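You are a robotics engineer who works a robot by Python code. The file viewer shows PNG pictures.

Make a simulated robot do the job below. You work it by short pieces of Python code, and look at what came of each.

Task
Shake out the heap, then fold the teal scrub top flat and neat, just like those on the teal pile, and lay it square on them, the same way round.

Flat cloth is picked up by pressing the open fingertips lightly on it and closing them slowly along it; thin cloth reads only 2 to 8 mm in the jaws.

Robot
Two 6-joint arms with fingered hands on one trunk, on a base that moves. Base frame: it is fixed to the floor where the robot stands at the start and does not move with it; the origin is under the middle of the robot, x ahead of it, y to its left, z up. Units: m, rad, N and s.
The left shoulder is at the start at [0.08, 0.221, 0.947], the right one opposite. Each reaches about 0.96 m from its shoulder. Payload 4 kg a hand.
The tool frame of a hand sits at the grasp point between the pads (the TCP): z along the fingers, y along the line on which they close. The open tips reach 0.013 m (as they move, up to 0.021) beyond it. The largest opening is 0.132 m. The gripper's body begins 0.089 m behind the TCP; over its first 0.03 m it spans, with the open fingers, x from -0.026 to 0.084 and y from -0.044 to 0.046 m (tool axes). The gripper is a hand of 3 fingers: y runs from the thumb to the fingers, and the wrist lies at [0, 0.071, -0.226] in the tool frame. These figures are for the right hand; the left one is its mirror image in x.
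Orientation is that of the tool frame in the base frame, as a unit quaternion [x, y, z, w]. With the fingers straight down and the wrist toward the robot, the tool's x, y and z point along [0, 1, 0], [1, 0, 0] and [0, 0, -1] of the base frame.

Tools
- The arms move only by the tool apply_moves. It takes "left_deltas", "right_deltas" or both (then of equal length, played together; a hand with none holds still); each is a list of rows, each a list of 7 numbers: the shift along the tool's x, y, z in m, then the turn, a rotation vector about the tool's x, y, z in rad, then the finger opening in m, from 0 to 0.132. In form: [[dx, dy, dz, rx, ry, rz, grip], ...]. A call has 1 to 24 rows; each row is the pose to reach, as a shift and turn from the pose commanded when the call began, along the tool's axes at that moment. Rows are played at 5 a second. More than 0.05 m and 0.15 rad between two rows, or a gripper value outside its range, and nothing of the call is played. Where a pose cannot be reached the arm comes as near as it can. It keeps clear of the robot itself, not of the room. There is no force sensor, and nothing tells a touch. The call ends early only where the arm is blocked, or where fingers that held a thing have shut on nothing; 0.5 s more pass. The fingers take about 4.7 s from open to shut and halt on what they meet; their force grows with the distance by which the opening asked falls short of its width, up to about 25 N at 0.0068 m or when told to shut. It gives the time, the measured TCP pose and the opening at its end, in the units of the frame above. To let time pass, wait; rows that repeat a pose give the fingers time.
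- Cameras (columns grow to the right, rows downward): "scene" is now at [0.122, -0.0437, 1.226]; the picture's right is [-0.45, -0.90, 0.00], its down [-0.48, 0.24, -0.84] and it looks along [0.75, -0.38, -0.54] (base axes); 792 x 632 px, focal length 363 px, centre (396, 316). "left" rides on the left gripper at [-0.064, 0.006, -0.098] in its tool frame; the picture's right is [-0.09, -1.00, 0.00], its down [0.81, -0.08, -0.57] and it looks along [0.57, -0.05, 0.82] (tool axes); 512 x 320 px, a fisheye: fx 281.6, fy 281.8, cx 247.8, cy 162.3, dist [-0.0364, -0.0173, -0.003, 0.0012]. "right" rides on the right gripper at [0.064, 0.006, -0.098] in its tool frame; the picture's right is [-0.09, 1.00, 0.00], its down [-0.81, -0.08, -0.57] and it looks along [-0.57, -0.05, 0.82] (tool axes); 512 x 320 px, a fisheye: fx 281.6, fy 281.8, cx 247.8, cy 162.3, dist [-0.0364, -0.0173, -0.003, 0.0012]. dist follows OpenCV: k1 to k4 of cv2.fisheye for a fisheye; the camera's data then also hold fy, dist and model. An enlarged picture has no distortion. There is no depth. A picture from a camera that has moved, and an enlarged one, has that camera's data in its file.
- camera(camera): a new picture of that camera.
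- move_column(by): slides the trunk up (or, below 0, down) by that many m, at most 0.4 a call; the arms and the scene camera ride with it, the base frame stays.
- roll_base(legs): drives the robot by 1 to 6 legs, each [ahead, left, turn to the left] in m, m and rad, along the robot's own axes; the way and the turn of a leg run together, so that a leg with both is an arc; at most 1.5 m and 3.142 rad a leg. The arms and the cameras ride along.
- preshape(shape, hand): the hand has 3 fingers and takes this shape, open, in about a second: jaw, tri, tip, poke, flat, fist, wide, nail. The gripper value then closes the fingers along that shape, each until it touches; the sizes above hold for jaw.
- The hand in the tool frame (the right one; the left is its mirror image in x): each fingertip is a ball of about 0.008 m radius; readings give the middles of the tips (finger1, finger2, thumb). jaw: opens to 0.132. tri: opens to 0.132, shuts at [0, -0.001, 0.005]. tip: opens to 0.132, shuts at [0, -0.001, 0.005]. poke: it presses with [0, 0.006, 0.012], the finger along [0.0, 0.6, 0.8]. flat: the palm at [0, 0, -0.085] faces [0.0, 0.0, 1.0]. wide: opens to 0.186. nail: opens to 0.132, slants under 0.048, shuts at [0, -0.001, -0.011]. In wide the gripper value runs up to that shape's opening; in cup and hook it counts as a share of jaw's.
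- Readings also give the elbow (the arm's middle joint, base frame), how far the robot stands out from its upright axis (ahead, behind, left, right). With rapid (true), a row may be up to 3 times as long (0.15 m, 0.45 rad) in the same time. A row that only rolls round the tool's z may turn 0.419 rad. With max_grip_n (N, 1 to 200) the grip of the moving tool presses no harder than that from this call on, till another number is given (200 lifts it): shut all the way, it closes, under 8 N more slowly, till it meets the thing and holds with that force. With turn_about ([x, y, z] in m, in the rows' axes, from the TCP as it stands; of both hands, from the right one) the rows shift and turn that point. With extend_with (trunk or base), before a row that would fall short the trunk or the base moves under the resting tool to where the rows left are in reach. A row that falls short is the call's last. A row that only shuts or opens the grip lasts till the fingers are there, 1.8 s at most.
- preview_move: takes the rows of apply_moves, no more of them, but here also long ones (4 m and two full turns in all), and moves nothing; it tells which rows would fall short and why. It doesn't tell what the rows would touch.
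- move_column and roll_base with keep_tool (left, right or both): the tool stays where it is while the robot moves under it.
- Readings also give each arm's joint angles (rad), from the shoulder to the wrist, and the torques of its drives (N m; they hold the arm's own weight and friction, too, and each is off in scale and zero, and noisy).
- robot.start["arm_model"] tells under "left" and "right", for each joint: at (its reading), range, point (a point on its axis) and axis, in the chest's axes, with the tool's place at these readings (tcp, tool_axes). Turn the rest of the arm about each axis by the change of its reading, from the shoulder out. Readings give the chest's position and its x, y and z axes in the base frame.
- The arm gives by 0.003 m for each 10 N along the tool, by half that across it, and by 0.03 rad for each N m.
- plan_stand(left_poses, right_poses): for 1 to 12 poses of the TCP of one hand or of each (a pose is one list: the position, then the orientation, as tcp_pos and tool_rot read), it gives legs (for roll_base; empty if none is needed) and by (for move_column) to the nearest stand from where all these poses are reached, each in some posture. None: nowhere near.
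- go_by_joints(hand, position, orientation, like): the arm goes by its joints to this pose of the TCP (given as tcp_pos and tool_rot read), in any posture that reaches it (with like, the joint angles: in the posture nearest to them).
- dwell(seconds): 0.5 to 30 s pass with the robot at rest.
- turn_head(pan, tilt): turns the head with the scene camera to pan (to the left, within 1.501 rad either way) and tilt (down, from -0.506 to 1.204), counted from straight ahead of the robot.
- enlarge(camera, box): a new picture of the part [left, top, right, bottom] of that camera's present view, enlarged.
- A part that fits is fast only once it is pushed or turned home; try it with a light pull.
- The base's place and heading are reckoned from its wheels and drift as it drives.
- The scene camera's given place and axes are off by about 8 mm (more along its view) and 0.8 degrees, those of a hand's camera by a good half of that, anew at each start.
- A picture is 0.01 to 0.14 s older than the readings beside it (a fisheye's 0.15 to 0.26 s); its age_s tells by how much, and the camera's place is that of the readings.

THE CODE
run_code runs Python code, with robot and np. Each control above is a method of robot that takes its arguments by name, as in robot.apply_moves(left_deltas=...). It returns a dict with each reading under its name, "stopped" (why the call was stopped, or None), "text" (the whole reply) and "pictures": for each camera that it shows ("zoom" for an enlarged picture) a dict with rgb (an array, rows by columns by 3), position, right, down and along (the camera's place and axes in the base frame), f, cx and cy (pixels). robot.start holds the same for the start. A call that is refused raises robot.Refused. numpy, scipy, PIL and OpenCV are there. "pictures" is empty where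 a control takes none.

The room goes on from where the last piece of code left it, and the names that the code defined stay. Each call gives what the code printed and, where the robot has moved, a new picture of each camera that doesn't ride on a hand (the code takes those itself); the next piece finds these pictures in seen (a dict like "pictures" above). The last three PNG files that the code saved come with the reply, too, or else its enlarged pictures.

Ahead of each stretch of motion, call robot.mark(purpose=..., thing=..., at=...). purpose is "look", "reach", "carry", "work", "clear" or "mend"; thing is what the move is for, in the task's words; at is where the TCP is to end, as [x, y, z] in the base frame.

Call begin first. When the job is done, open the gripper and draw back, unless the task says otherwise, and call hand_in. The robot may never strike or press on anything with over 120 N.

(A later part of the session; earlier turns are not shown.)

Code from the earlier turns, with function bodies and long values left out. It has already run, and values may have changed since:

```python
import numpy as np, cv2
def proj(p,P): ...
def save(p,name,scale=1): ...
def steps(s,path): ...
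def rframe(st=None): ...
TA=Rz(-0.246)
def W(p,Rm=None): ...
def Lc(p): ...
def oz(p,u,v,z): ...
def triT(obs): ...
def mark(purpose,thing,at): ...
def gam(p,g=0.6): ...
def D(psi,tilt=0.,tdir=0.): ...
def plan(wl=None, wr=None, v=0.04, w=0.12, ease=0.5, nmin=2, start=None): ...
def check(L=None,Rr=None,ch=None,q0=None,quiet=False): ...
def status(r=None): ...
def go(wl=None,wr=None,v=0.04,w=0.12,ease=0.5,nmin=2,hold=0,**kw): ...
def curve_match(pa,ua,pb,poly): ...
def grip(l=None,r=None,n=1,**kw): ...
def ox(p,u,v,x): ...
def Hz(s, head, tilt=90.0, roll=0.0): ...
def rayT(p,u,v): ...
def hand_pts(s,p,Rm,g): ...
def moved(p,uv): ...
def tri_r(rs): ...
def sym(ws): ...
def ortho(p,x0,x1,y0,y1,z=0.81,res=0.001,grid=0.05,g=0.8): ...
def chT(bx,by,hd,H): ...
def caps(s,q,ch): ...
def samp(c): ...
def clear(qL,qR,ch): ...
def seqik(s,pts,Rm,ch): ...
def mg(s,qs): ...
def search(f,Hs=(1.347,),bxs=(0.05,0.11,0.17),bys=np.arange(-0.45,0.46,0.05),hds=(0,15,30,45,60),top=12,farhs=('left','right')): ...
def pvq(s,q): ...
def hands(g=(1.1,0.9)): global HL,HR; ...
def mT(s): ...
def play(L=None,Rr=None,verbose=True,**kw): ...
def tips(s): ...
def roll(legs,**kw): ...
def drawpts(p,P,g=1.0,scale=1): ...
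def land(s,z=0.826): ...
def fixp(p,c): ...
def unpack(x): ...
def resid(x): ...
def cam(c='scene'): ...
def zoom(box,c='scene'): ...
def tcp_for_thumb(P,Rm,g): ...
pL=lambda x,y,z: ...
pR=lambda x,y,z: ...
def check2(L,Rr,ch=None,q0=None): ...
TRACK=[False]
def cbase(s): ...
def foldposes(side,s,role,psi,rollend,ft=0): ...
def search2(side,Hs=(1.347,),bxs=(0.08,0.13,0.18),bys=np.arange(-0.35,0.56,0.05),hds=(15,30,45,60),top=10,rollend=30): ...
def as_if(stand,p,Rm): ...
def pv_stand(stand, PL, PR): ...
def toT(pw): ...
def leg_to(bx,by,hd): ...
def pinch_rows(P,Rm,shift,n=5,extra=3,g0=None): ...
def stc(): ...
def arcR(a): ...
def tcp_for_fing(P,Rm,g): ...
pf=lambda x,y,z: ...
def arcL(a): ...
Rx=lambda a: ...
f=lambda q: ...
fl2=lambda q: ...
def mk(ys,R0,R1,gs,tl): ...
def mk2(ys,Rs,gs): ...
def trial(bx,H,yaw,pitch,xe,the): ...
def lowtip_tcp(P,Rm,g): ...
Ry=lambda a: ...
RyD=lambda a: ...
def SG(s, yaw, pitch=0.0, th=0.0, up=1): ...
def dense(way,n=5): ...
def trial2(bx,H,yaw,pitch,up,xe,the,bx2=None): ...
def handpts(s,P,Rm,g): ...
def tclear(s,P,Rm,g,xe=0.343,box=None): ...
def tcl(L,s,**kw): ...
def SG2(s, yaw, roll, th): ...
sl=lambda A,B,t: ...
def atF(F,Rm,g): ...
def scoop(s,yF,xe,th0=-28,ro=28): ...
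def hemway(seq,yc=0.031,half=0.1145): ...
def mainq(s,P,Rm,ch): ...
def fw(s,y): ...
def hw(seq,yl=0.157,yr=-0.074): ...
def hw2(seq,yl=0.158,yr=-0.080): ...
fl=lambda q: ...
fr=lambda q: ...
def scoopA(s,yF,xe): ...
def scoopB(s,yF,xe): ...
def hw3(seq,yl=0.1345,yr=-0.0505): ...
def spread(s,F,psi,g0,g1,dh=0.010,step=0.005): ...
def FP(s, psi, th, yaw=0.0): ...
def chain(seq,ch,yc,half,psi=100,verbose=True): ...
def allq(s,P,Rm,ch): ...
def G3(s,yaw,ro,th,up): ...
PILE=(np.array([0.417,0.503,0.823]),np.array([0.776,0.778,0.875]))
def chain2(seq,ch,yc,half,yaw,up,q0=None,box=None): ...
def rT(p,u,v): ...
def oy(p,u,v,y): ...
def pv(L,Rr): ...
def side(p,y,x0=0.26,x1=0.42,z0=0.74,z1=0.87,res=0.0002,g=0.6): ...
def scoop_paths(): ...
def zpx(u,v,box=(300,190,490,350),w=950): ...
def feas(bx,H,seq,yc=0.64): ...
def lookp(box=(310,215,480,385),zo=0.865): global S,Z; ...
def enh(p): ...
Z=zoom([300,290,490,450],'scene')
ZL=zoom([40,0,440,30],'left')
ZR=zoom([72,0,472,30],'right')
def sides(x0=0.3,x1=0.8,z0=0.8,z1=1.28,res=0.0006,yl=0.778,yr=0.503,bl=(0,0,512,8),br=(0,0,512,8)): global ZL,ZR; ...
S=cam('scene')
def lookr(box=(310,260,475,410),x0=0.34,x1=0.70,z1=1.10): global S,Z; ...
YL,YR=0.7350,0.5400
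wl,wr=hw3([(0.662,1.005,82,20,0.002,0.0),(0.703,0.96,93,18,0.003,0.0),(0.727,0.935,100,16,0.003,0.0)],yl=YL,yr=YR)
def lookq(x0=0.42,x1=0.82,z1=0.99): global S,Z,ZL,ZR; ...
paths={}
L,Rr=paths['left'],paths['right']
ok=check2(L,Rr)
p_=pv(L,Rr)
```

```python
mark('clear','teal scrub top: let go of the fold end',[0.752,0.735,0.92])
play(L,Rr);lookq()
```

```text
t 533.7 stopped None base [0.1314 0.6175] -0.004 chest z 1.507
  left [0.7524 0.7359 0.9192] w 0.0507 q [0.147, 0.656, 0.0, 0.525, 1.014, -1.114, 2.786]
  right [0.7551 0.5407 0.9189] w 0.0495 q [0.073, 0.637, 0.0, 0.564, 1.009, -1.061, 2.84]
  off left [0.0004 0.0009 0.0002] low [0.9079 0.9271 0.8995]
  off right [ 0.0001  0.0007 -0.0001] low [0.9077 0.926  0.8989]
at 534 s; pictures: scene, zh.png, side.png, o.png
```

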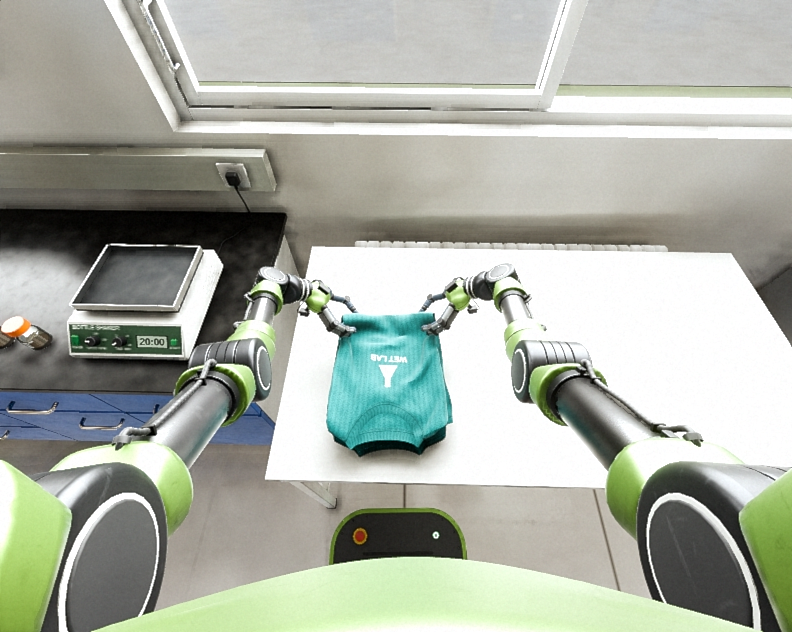

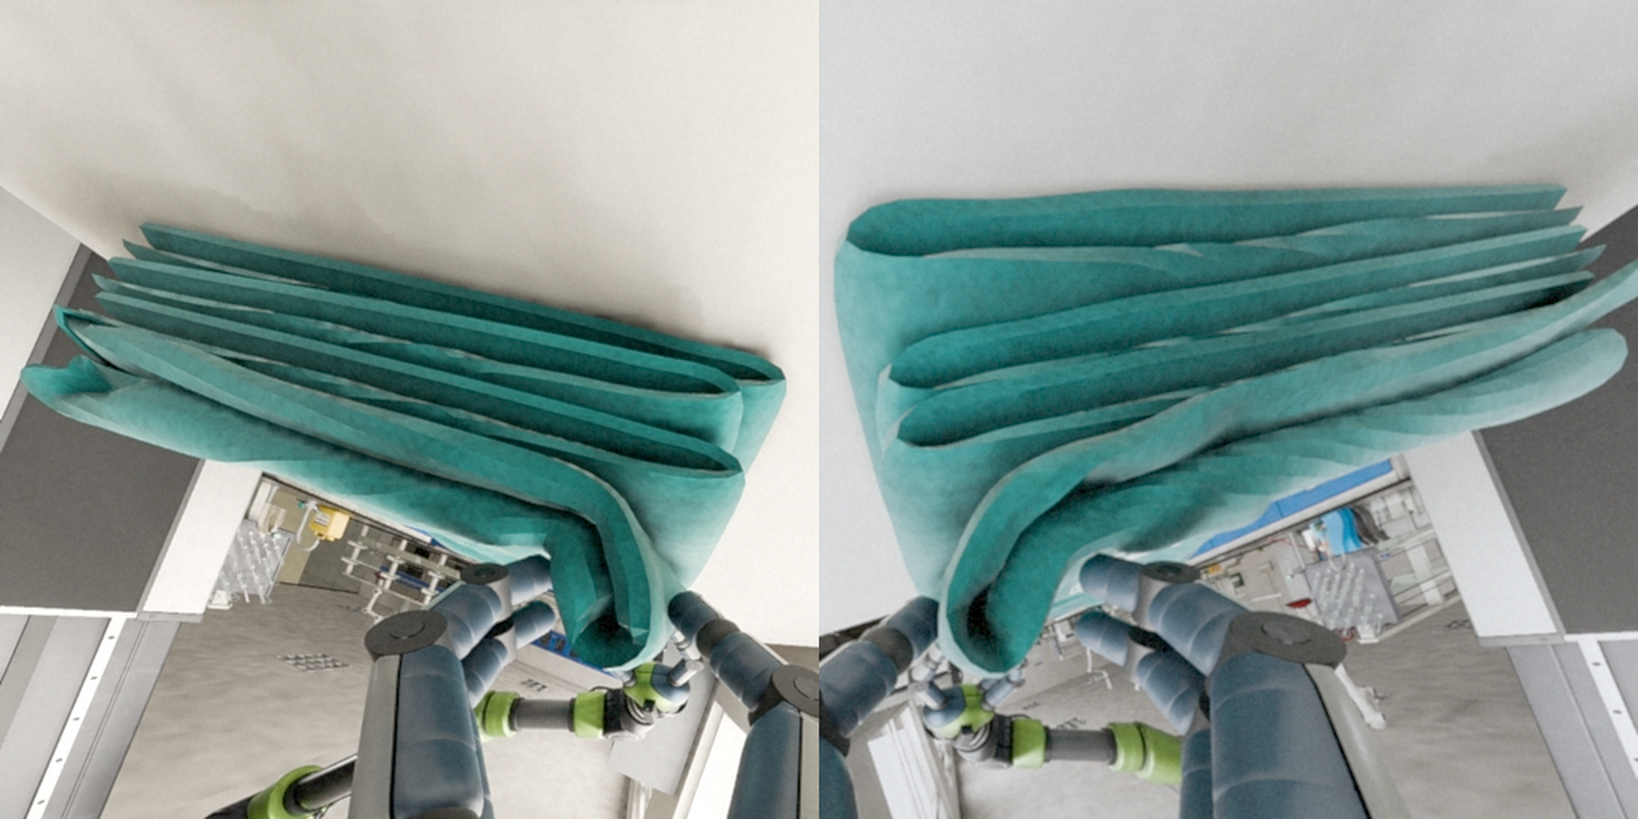

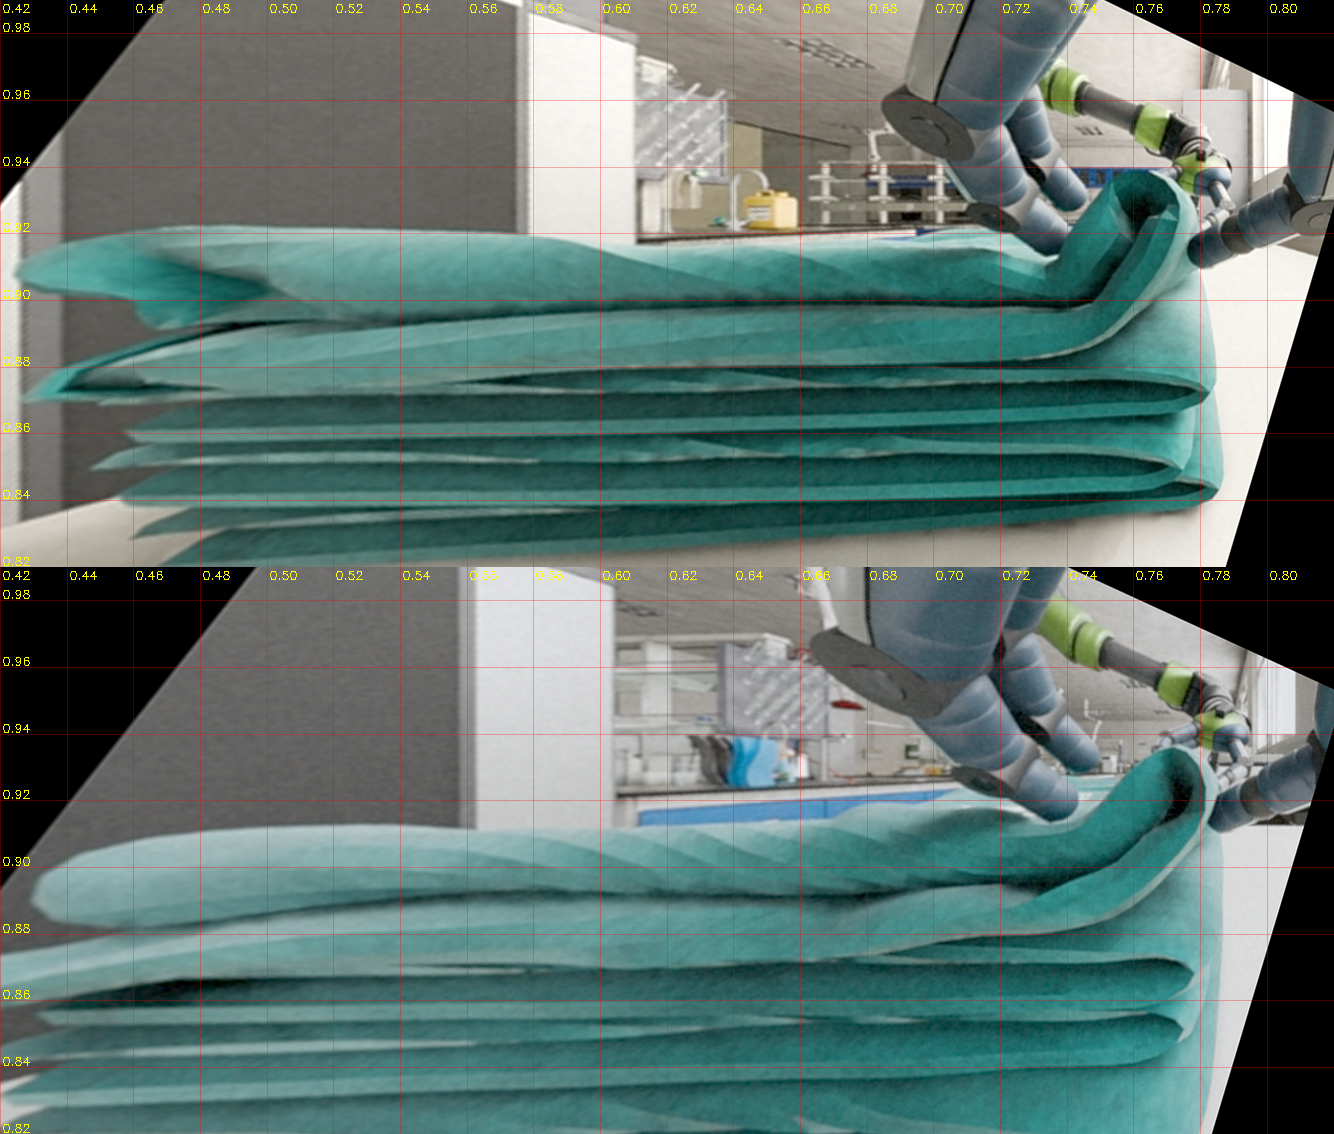

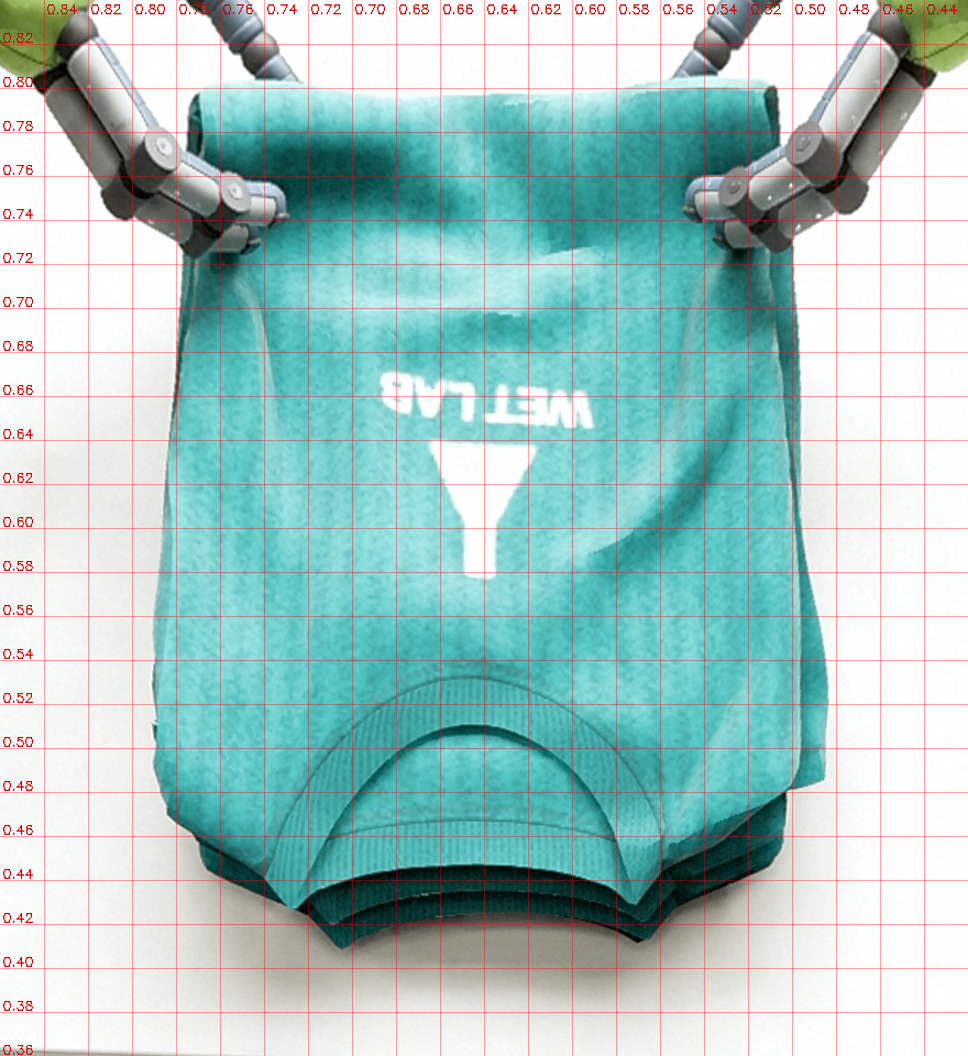

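```python
paths={}
for s,sg in (('left',1),('right',-1)):
    P,RT=mT(s)
    a=[(*W(P+np.array([0.002*(i+1)/5,sg*0.012*((i+1)/5)**1.5,0.010*(i+1)/5]),RT),0.05+0.0055*(i+1)) for i in range(5)]
    wp=[(P+np.array([0.002,sg*0.04,0.016]),RT,0.088),(P+np.array([-0.005,sg*0.07,0.04]),SG2(s,50,14,102),0.09)]
    kw={'wl' if s=='left' else 'wr':wp}
    b=plan(**kw,v=0.012,w=0.08,nmin=6,start={s:a[-1]});b=b[0] or b[1]
    paths[s]=a+b
L,Rr=paths['left'],paths['right']
ok=check2(L,Rr);p_=pv(L,Rr);print(ok,p_,len(L),len(Rr),tcl(L,'left',box=PILE),tcl(L,'left'))
if ok and p_==['every row is in reach']:
    play(L,Rr);lookq()
```

```text
left rows 11 bad [] margin 0.20 maxdq 0.09 elbow z 1.21 q [ 0.27  0.58  0.    0.79  0.98 -1.28  2.8 ]
right rows 11 bad [] margin 0.15 maxdq 0.08 elbow z 1.21 q [ 0.2   0.55  0.    0.83  0.98 -1.24  2.86]
  clearance arms/trunk [0.1418 0.0849]
True ['every row is in reach'] 11 11 ((0.0273, 16), 0) ((0.0675, 5), 0)
t 537.2 stopped None base [0.1314 0.6175] -0.004 chest z 1.507
  left [0.7474 0.8056 0.9591] w 0.0877 q [0.272, 0.564, 0.0, 0.819, 0.976, -1.295, 2.817]
  right [0.7514 0.4706 0.9589] w 0.0905 q [0.201, 0.555, 0.0, 0.831, 0.977, -1.25, 2.861]
  off left [-0.     -0.0003 -0.0001] low [0.9488 0.9671 0.9377]
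  off right [ 0.0014 -0.0001 -0.    ] low [0.9498 0.9676 0.9377]
at 537 s; pictures: scene, zh.png, side.png, o.png
```

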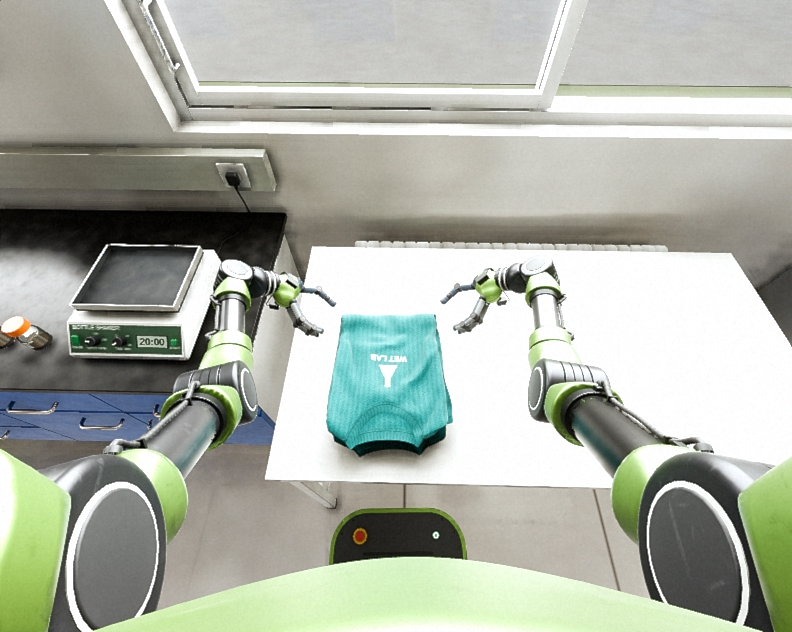

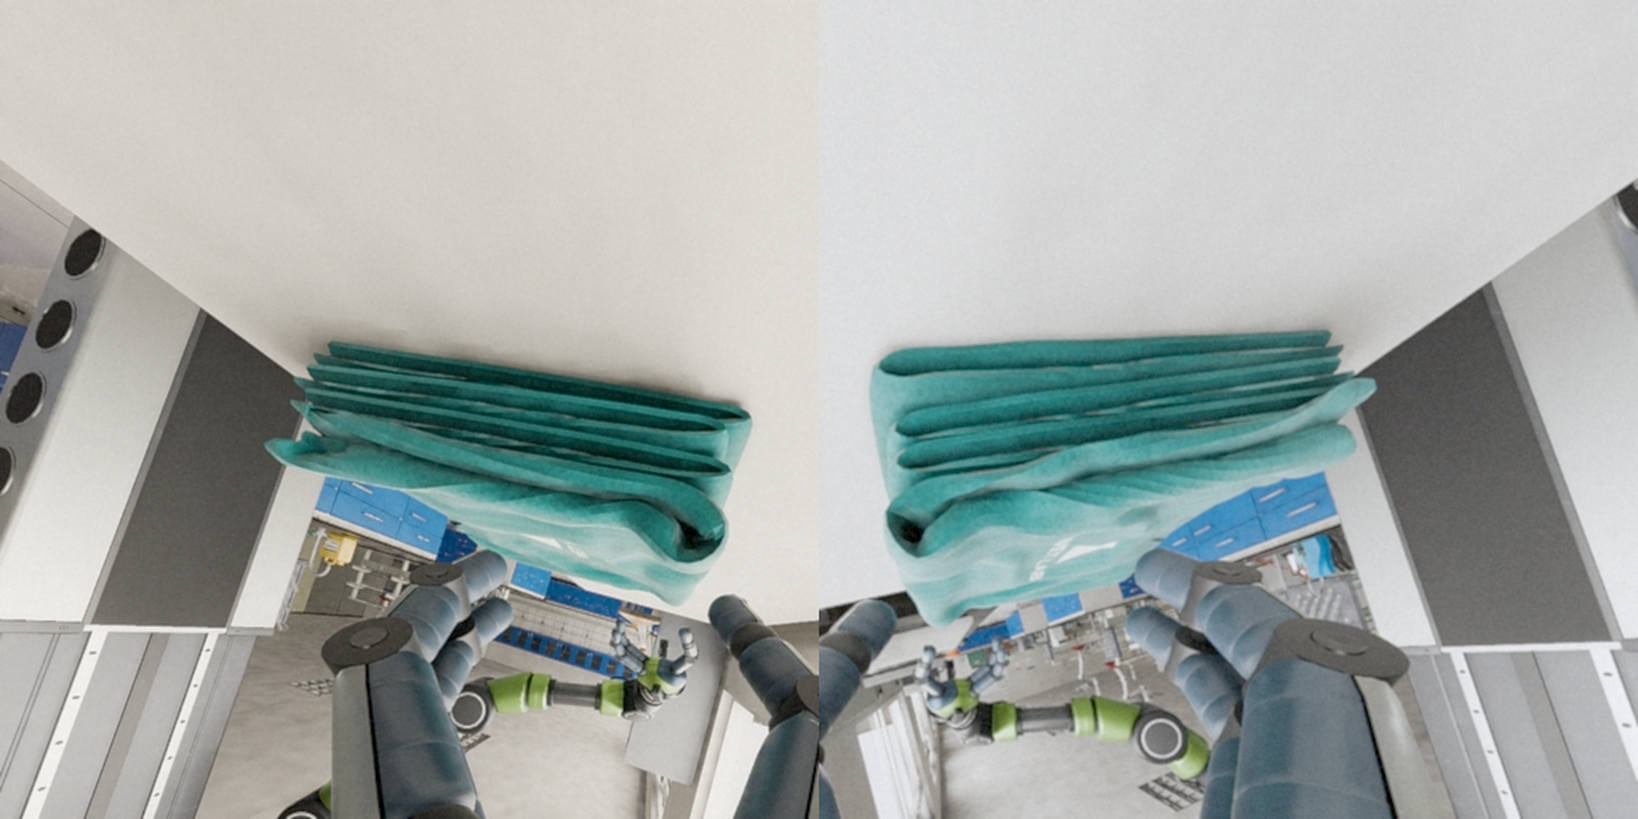

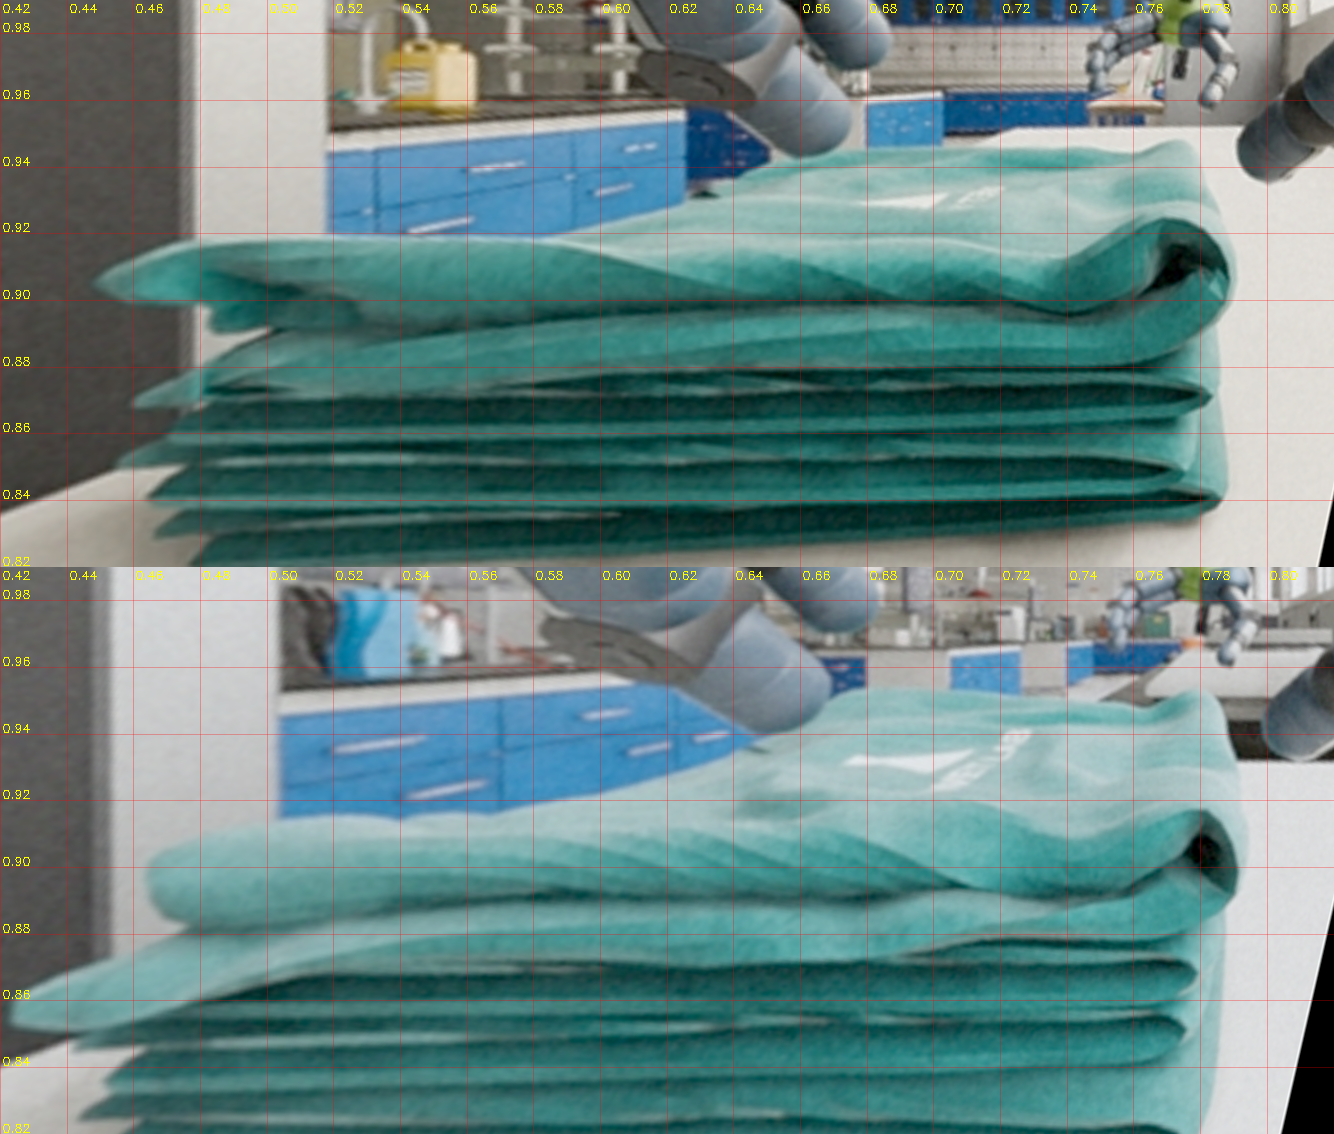

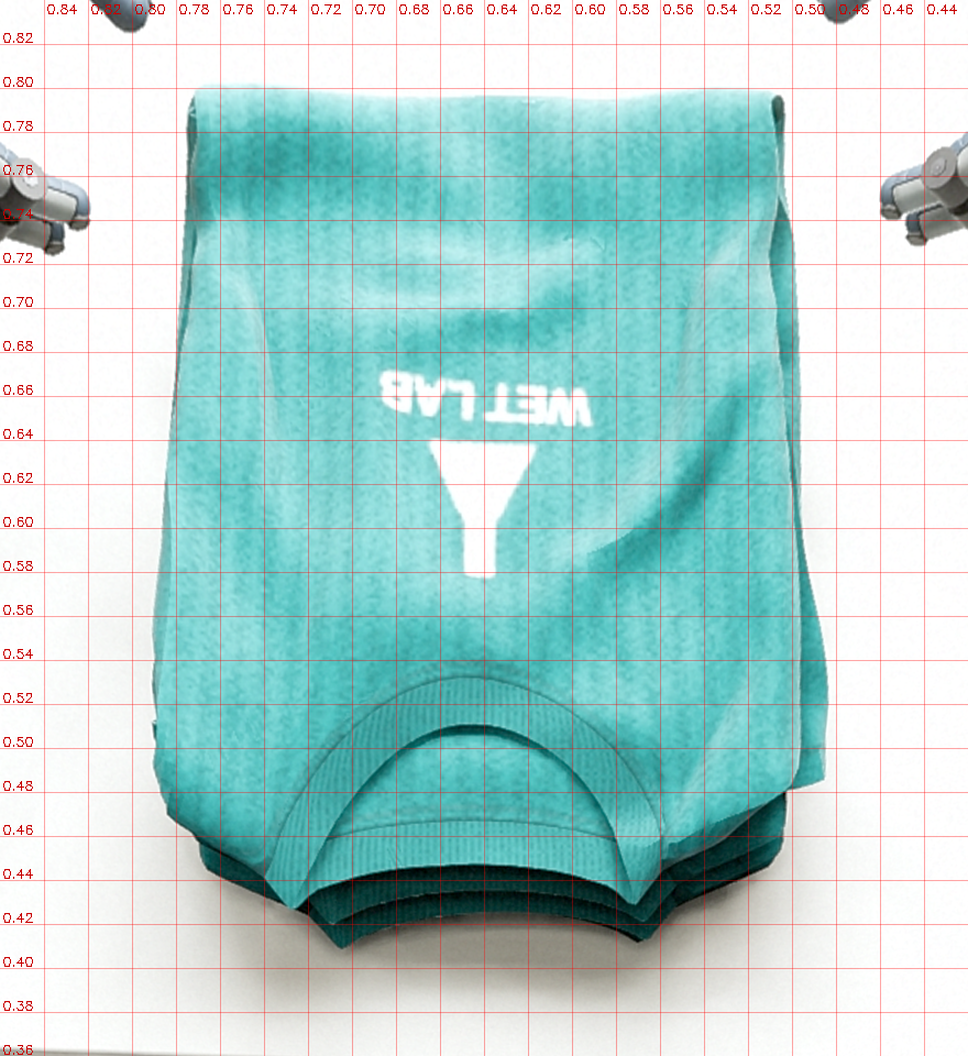

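```python
def box_for(c,pts,m=6):
    p=cam(c);uv=proj(p,W(np.array(pts)));lo=uv.min(0)-m;hi=uv.max(0)+m
    return [int(max(0,lo[0])),int(max(0,lo[1])),int(min(512,hi[0])),int(min(320,hi[1]))],p
pts=[[0.42,0.55,0.9],[0.42,0.75,0.9],[0.79,0.5,0.9],[0.79,0.78,0.9],[0.46,0.78,0.87],[0.46,0.49,0.87]]
bl,HL=box_for('left',pts);br,HR=box_for('right',pts);print(bl,br)
ZL1=zoom([bl[0],bl[1],(bl[0]+bl[2])//2+15,bl[3]],'left');ZR1=zoom([(br[0]+br[2])//2-15,br[1],br[2],br[3]],'right')
save(np.hstack([gam(ZL1,0.8)[::-1,::-1],gam(ZR1,0.75)[::-1,::-1]]),'zh.png',1.8)
ZL2=zoom([(bl[0]+bl[2])//2-25,bl[1],bl[2],bl[3]],'left');ZR2=zoom([br[0],br[1],(br[0]+br[2])//2+25,br[3]],'right')
save(np.hstack([gam(ZL2,0.8)[::-1,::-1],gam(ZR2,0.75)[::-1,::-1]]),'zh2.png',1.8)
Z=zoom([315,305,465,465],'scene');save(gam(Z,1.0),'z.png',1.5)
```

```text
[22, 19, 361, 157] [143, 11, 472, 151]
at 537 s; pictures: zh.png, zh2.png, z.png
```

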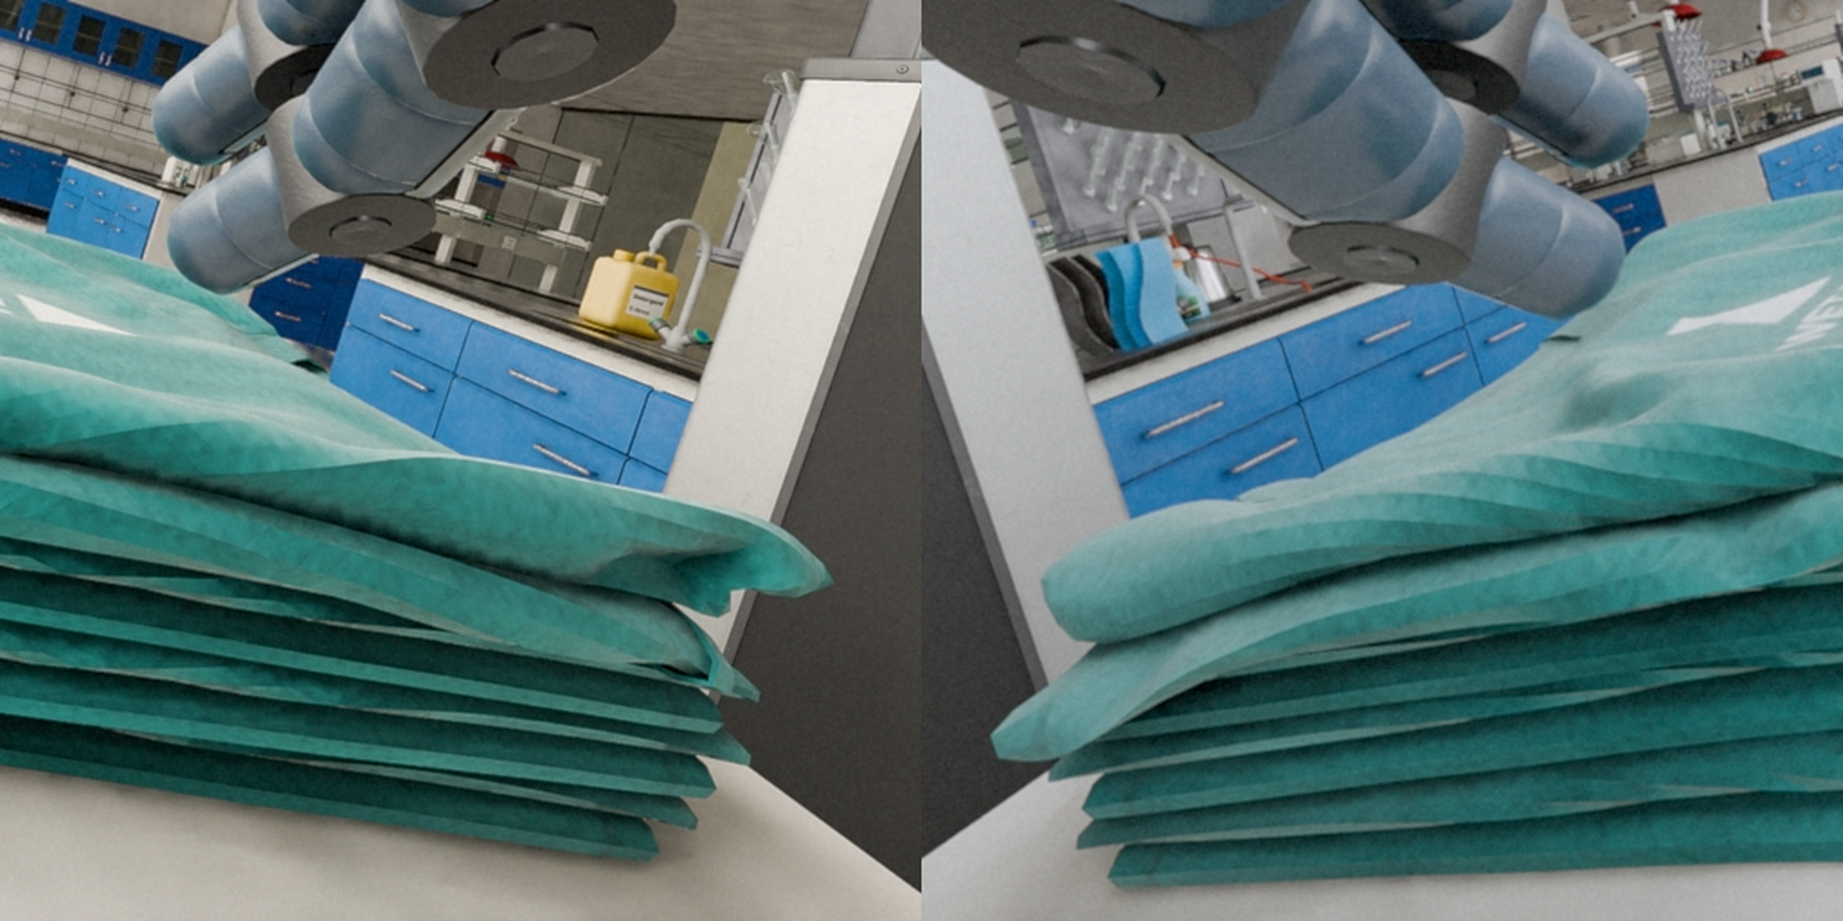

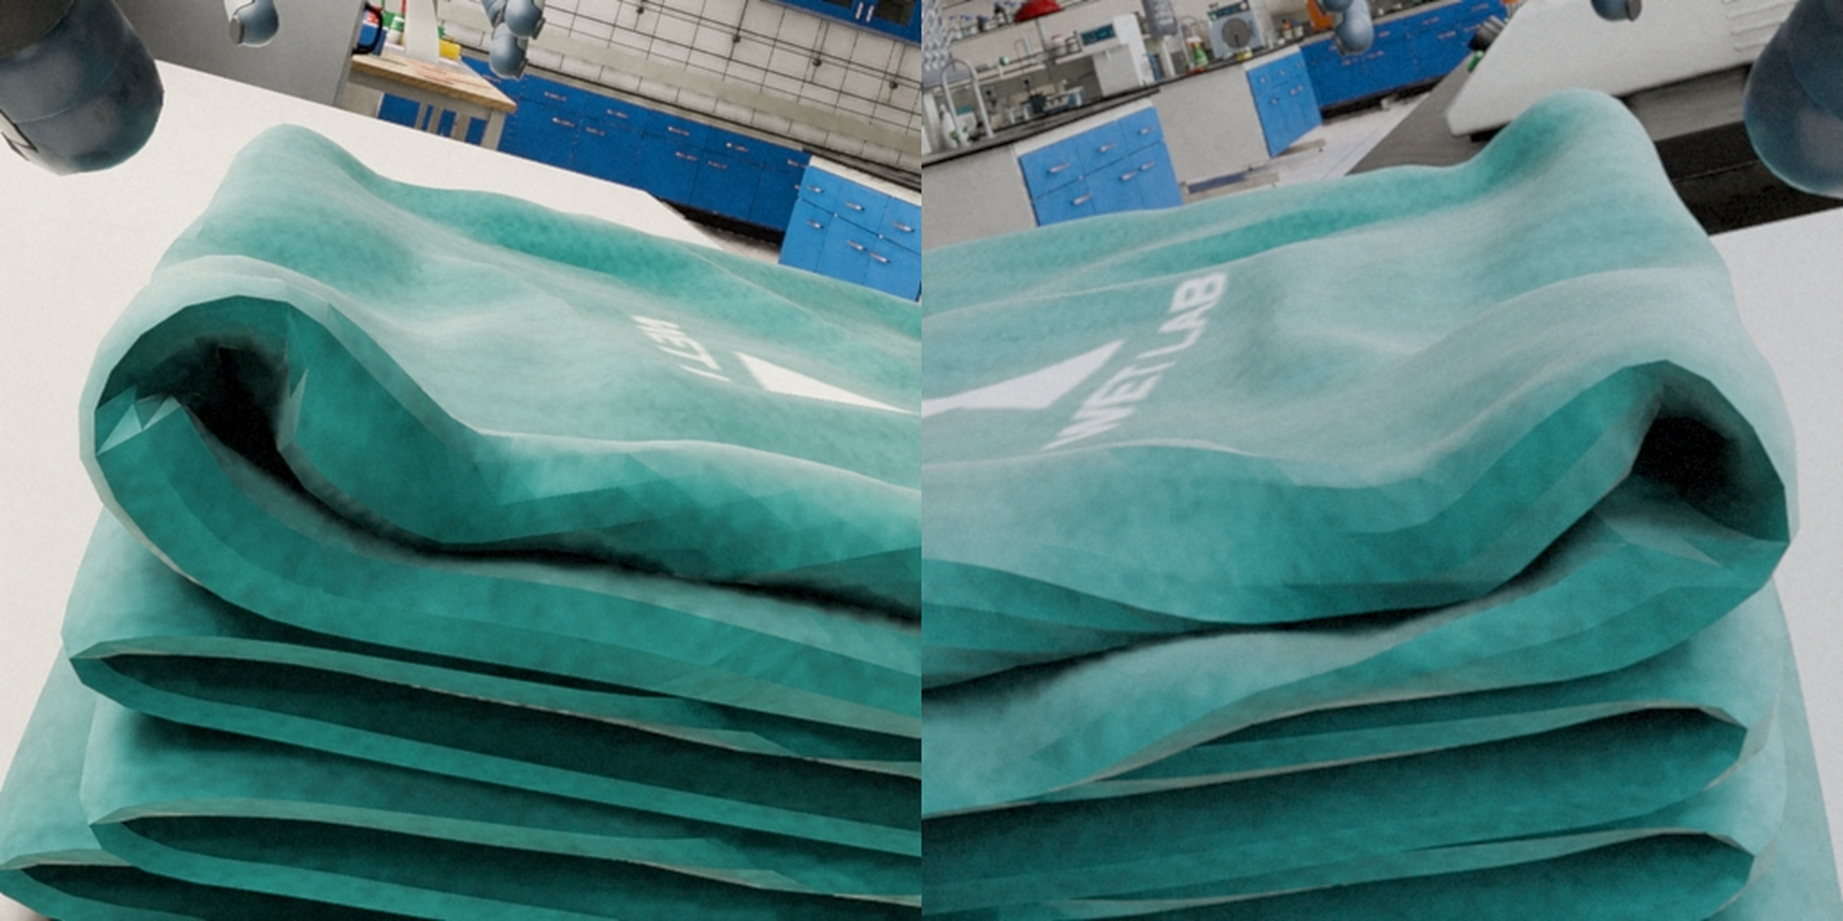

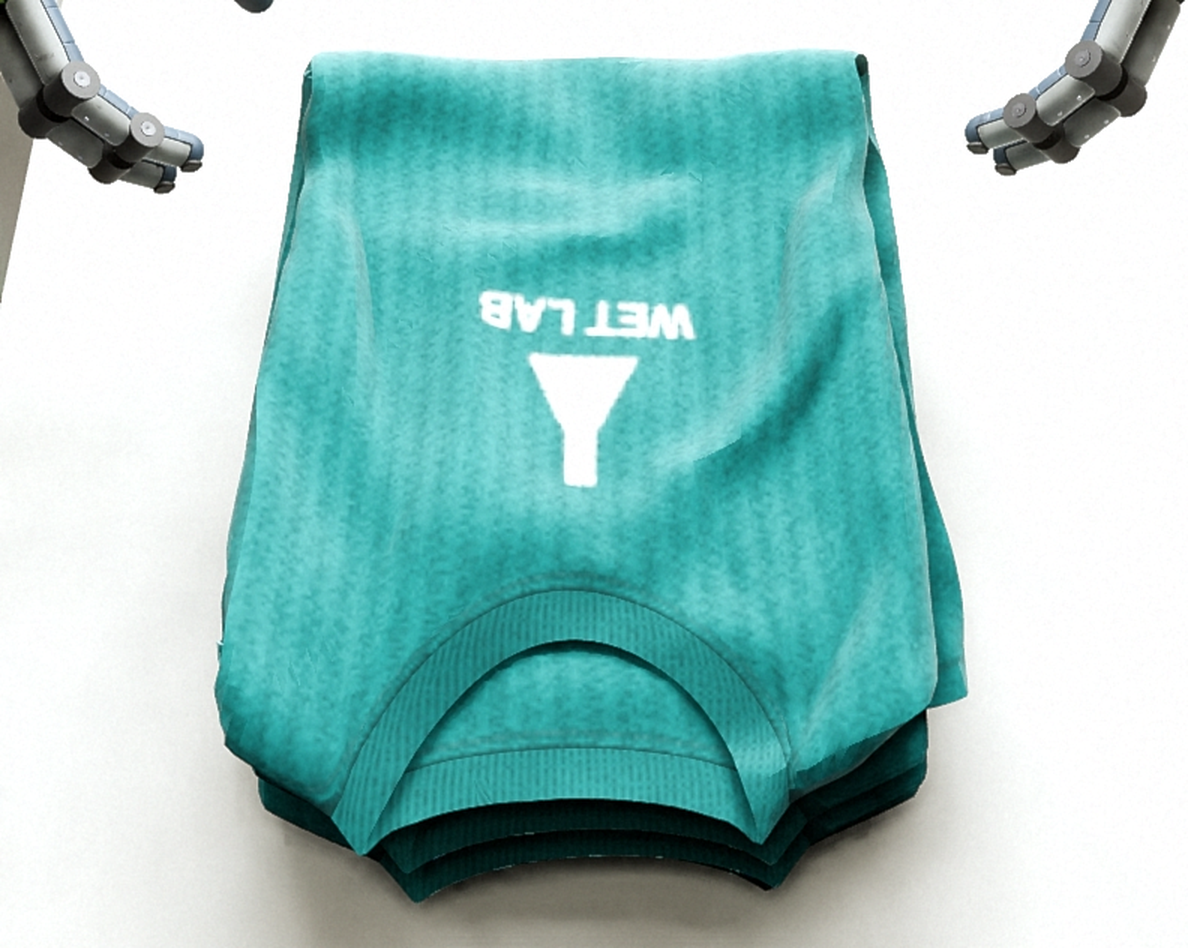

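```python
fl=lambda u,v,off=0:(512-(u/1.8-off),512-v/1.8)
print('funnel left',triT([(Z,529/1.5,354/1.5),(ZR2,*fl(1124,341,512))]))
print('funnel right',triT([(Z,641/1.5,356/1.5),(ZR2,*fl(1047,408,512)),(ZL2,*fl(735,352))]))
print('stem',triT([(Z,580/1.5,486/1.5),(ZR1,*fl(1672,328,512))]))
print('B',triT([(Z,481/1.5,292/1.5),(ZR2,*fl(1226,274,512))]))
print('W',triT([(Z,696/1.5,338/1.5),(ZR2,*fl(1045,447,512))]))
print('right hem corner',triT([(Z,967/1.5,696/1.5),(ZR1,*fl(993,745,512))]))
print('left shoulder corner',triT([(Z,226/1.5,744/1.5),(ZL1,*fl(832,582))]))
print('right shoulder',triT([(Z,930/1.5,705/1.5),(ZR1,*fl(1043,590,512))]))
print('pile top left corner',triT([(Z,252/1.5,768/1.5),(ZL1,*fl(758,698))]))
print('pile top right corner',triT([(Z,926/1.5,735/1.5),(ZR1,*fl(1052,778,512))]))
```

```text
funnel left (array([0.6366, 0.6643, 0.8965]), array([0.0006, 0.0006]))
funnel right (array([0.634 , 0.6162, 0.8955]), array([0.0019, 0.0001, 0.0019]))
stem (array([0.5739, 0.6412, 0.8968]), array([0.0015, 0.0015]))
B (array([0.6639, 0.6859, 0.904 ]), array([0.0001, 0.0001]))
W (array([0.645 , 0.5909, 0.8943]), array([0.0001, 0.0001]))
right hem corner (array([0.4884, 0.4804, 0.8771]), array([0.0035, 0.0035]))
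left shoulder corner (array([0.4645, 0.7829, 0.908 ]), array([0.0025, 0.0025]))
right shoulder (array([0.4776, 0.5   , 0.9023]), array([0.003, 0.003]))
pile top left corner (array([0.4654, 0.7782, 0.8702]), array([0.0022, 0.0022]))
pile top right corner (array([0.4774, 0.4941, 0.8574]), array([0.0055, 0.0055]))
at 537 s; pictures: none, as the robot has not moved
```

```python
mark('work','teal scrub top: pat the fold corners flat',[0.766,0.735,0.915])
Wp={};g=0.06
for s,sg,y in (('left',1,0.756),('right',-1,0.524)):
    Rm=FP(s,100,0,36) ; Rm=D(sg*100,36,sg*(100-180))
    P0,R0=mT(s);Pp=tcp_for_fing([0.766,y,0.888],Rm,g)
    Wp[s]=[((P0+Pp)/2+[0,0,0.04],sl(R0,Rm,0.6),0.07),(Pp+[0,0,0.048],Rm,g),(Pp,Rm,g)]
    print(Pp,Pp+Rm@[0,-g/2-0.008,0.004])
L,Rr=plan(Wp['left'],Wp['right'],v=0.012,w=0.12,ease=0.6)
ok=check2(L,Rr);p_=pv(L,Rr);print(ok,p_,len(L),tcl(L,'left',box=PILE),tcl(L,'left'))
for a in L:
    P=Lc(a[0]);Rm=TA.T@a[1];g_=a[2];print(np.round(P,3),np.round(P+Rm@[0.012,g_/2+0.008,0.005],3),np.round(P+Rm@[-0.012,g_/2+0.008,0.005],3),np.round(P+Rm@[0,-g_/2-0.008,0.004],3))
```

```text
[0.7708 0.7286 0.9224] [0.7766 0.696  0.9415]
[0.7708 0.5514 0.9224] [0.7766 0.584  0.9415]
left rows 17 bad [] margin 0.25 maxdq 0.14 elbow z 1.19 q [ 0.14  0.52  0.    0.75  1.35 -1.47  1.28]
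right rows 17 bad [] margin 0.20 maxdq 0.14 elbow z 1.19 q [ 0.06  0.51  0.    0.78  1.37 -1.4   1.31]
  clearance arms/trunk [0.1109 0.0626]
True ['every row is in reach'] 17 ((0.013, 8), 16) ((0.065, 8), 16)
[0.748 0.804 0.962] [0.696 0.807 0.976] [0.698 0.822 0.958] [0.796 0.786 0.952]
[0.749 0.8   0.966] [0.697 0.806 0.976] [0.701 0.821 0.958] [0.796 0.781 0.96 ]
[0.75  0.796 0.97 ] [0.7   0.804 0.975] [0.706 0.819 0.958] [0.795 0.774 0.968]
[0.752 0.791 0.974] [0.703 0.802 0.974] [0.712 0.816 0.957] [0.794 0.767 0.977]
[0.754 0.785 0.977] [0.707 0.799 0.972] [0.719 0.812 0.957] [0.792 0.759 0.984]
[0.756 0.779 0.979] [0.712 0.795 0.97 ] [0.726 0.808 0.956] [0.79  0.751 0.989]
[0.758 0.772 0.98 ] [0.717 0.791 0.967] [0.734 0.802 0.955] [0.788 0.743 0.993]
[0.76  0.766 0.981] [0.723 0.786 0.964] [0.742 0.796 0.953] [0.786 0.735 0.996]
[0.763 0.756 0.98 ] [0.73  0.778 0.96 ] [0.751 0.787 0.952] [0.784 0.724 0.997]
[0.766 0.745 0.978] [0.738 0.768 0.956] [0.76  0.776 0.95 ] [0.783 0.712 0.996]
[0.769 0.735 0.975] [0.746 0.759 0.951] [0.769 0.766 0.947] [0.781 0.702 0.994]
[0.771 0.729 0.972] [0.752 0.754 0.946] [0.776 0.759 0.945] [0.778 0.696 0.991]
[0.771 0.729 0.967] [0.754 0.754 0.94 ] [0.778 0.758 0.94 ] [0.777 0.696 0.986]
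[0.771 0.729 0.956] [0.754 0.754 0.93 ] [0.778 0.758 0.93 ] [0.777 0.696 0.975]
[0.771 0.729 0.943] [0.754 0.754 0.916] [0.778 0.758 0.916] [0.777 0.696 0.962]
[0.771 0.729 0.931] [0.754 0.754 0.905] [0.778 0.758 0.905] [0.777 0.696 0.95 ]
[0.771 0.729 0.922] [0.754 0.754 0.896] [0.778 0.758 0.896] [0.777 0.696 0.941]
at 537 s; pictures: scene
```

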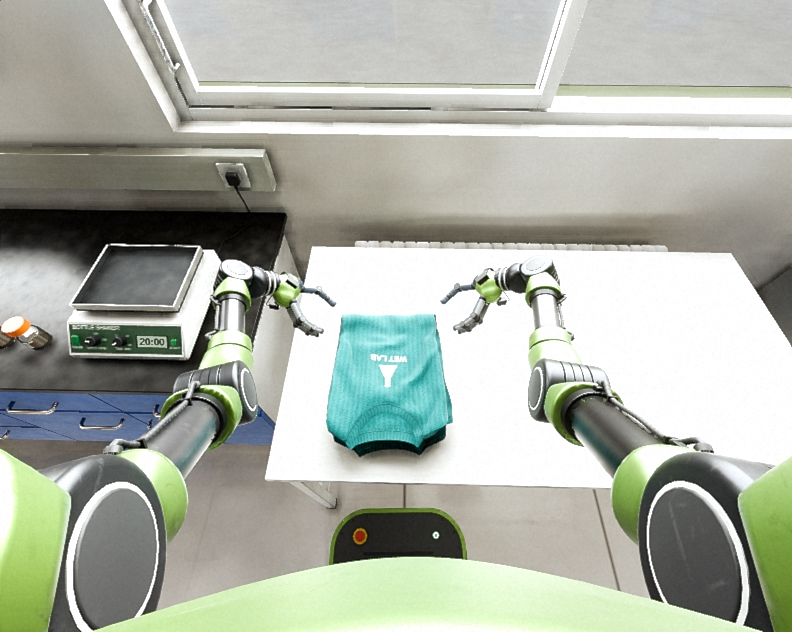

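```python
Wp={};g=0.06;RP={}
for s,sg,y in (('left',1,0.756),('right',-1,0.524)):
    Rm=D(sg*100,36,sg*(100-180));RP[s]=Rm
    P0,R0=mT(s);Pp=tcp_for_fing([0.763,y,0.887],Rm,g)
    Wp[s]=([((P0+Pp)/2+[0,0,0.04],sl(R0,Rm,0.6),0.07),(Pp+[0,0,0.048],Rm,g),(Pp,Rm,g)],[(Pp+[0,0,0.03],Rm,g),(Pp+[-0.03,sg*0.02,0.058],Rm,g)])
L1,R1=plan(Wp['left'][0],Wp['right'][0],v=0.012,w=0.12,ease=0.6)
L2,R2=plan(Wp['left'][1],Wp['right'][1],v=0.016,w=0.12,ease=0.6,start={'left':L1[-1],'right':R1[-1]})
L,Rr=L1+[L1[-1]]+L2,R1+[R1[-1]]+R2
ok=check2(L,Rr);print(ok,len(L))
if ok:
    play(L,Rr)
    S=cam('scene');hands()
    Z=zoom([315,305,465,465],'scene');save(gam(Z,1.0),'z.png',1.3)
    ZL=zoom([56,0,456,20],'left');ZR=zoom([56,0,456,20],'right')
    save(np.hstack([gam(ZL,0.75),gam(ZR,0.7)]),'zh.png',1.6)
```

```text
left rows 24 bad [] margin 0.25 maxdq 0.14 elbow z 1.17 q [ 0.19  0.35  0.    1.19  1.33 -1.58  1.54]
right rows 24 bad [] margin 0.20 maxdq 0.14 elbow z 1.17 q [ 0.11  0.34  0.    1.21  1.33 -1.5   1.56]
  clearance arms/trunk [0.1109 0.0543]
True 24
t 542.6 stopped None base [0.1314 0.6175] -0.004 chest z 1.507
  left [0.7373 0.7485 0.98  ] w 0.0597 q [0.192, 0.346, 0.0, 1.208, 1.323, -1.58, 1.55]
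  right [0.7374 0.531  0.9793] w 0.0597 q [0.106, 0.326, 0.0, 1.232, 1.326, -1.497, 1.571]
  off left [-0.0005 -0.0001  0.0006] low [0.9452 0.9459 0.991 ]
  off right [-0.0004 -0.0004 -0.0001] low [0.9456 0.9453 0.9903]
at 543 s; pictures: scene, hands.png, z.png, zh.png
```

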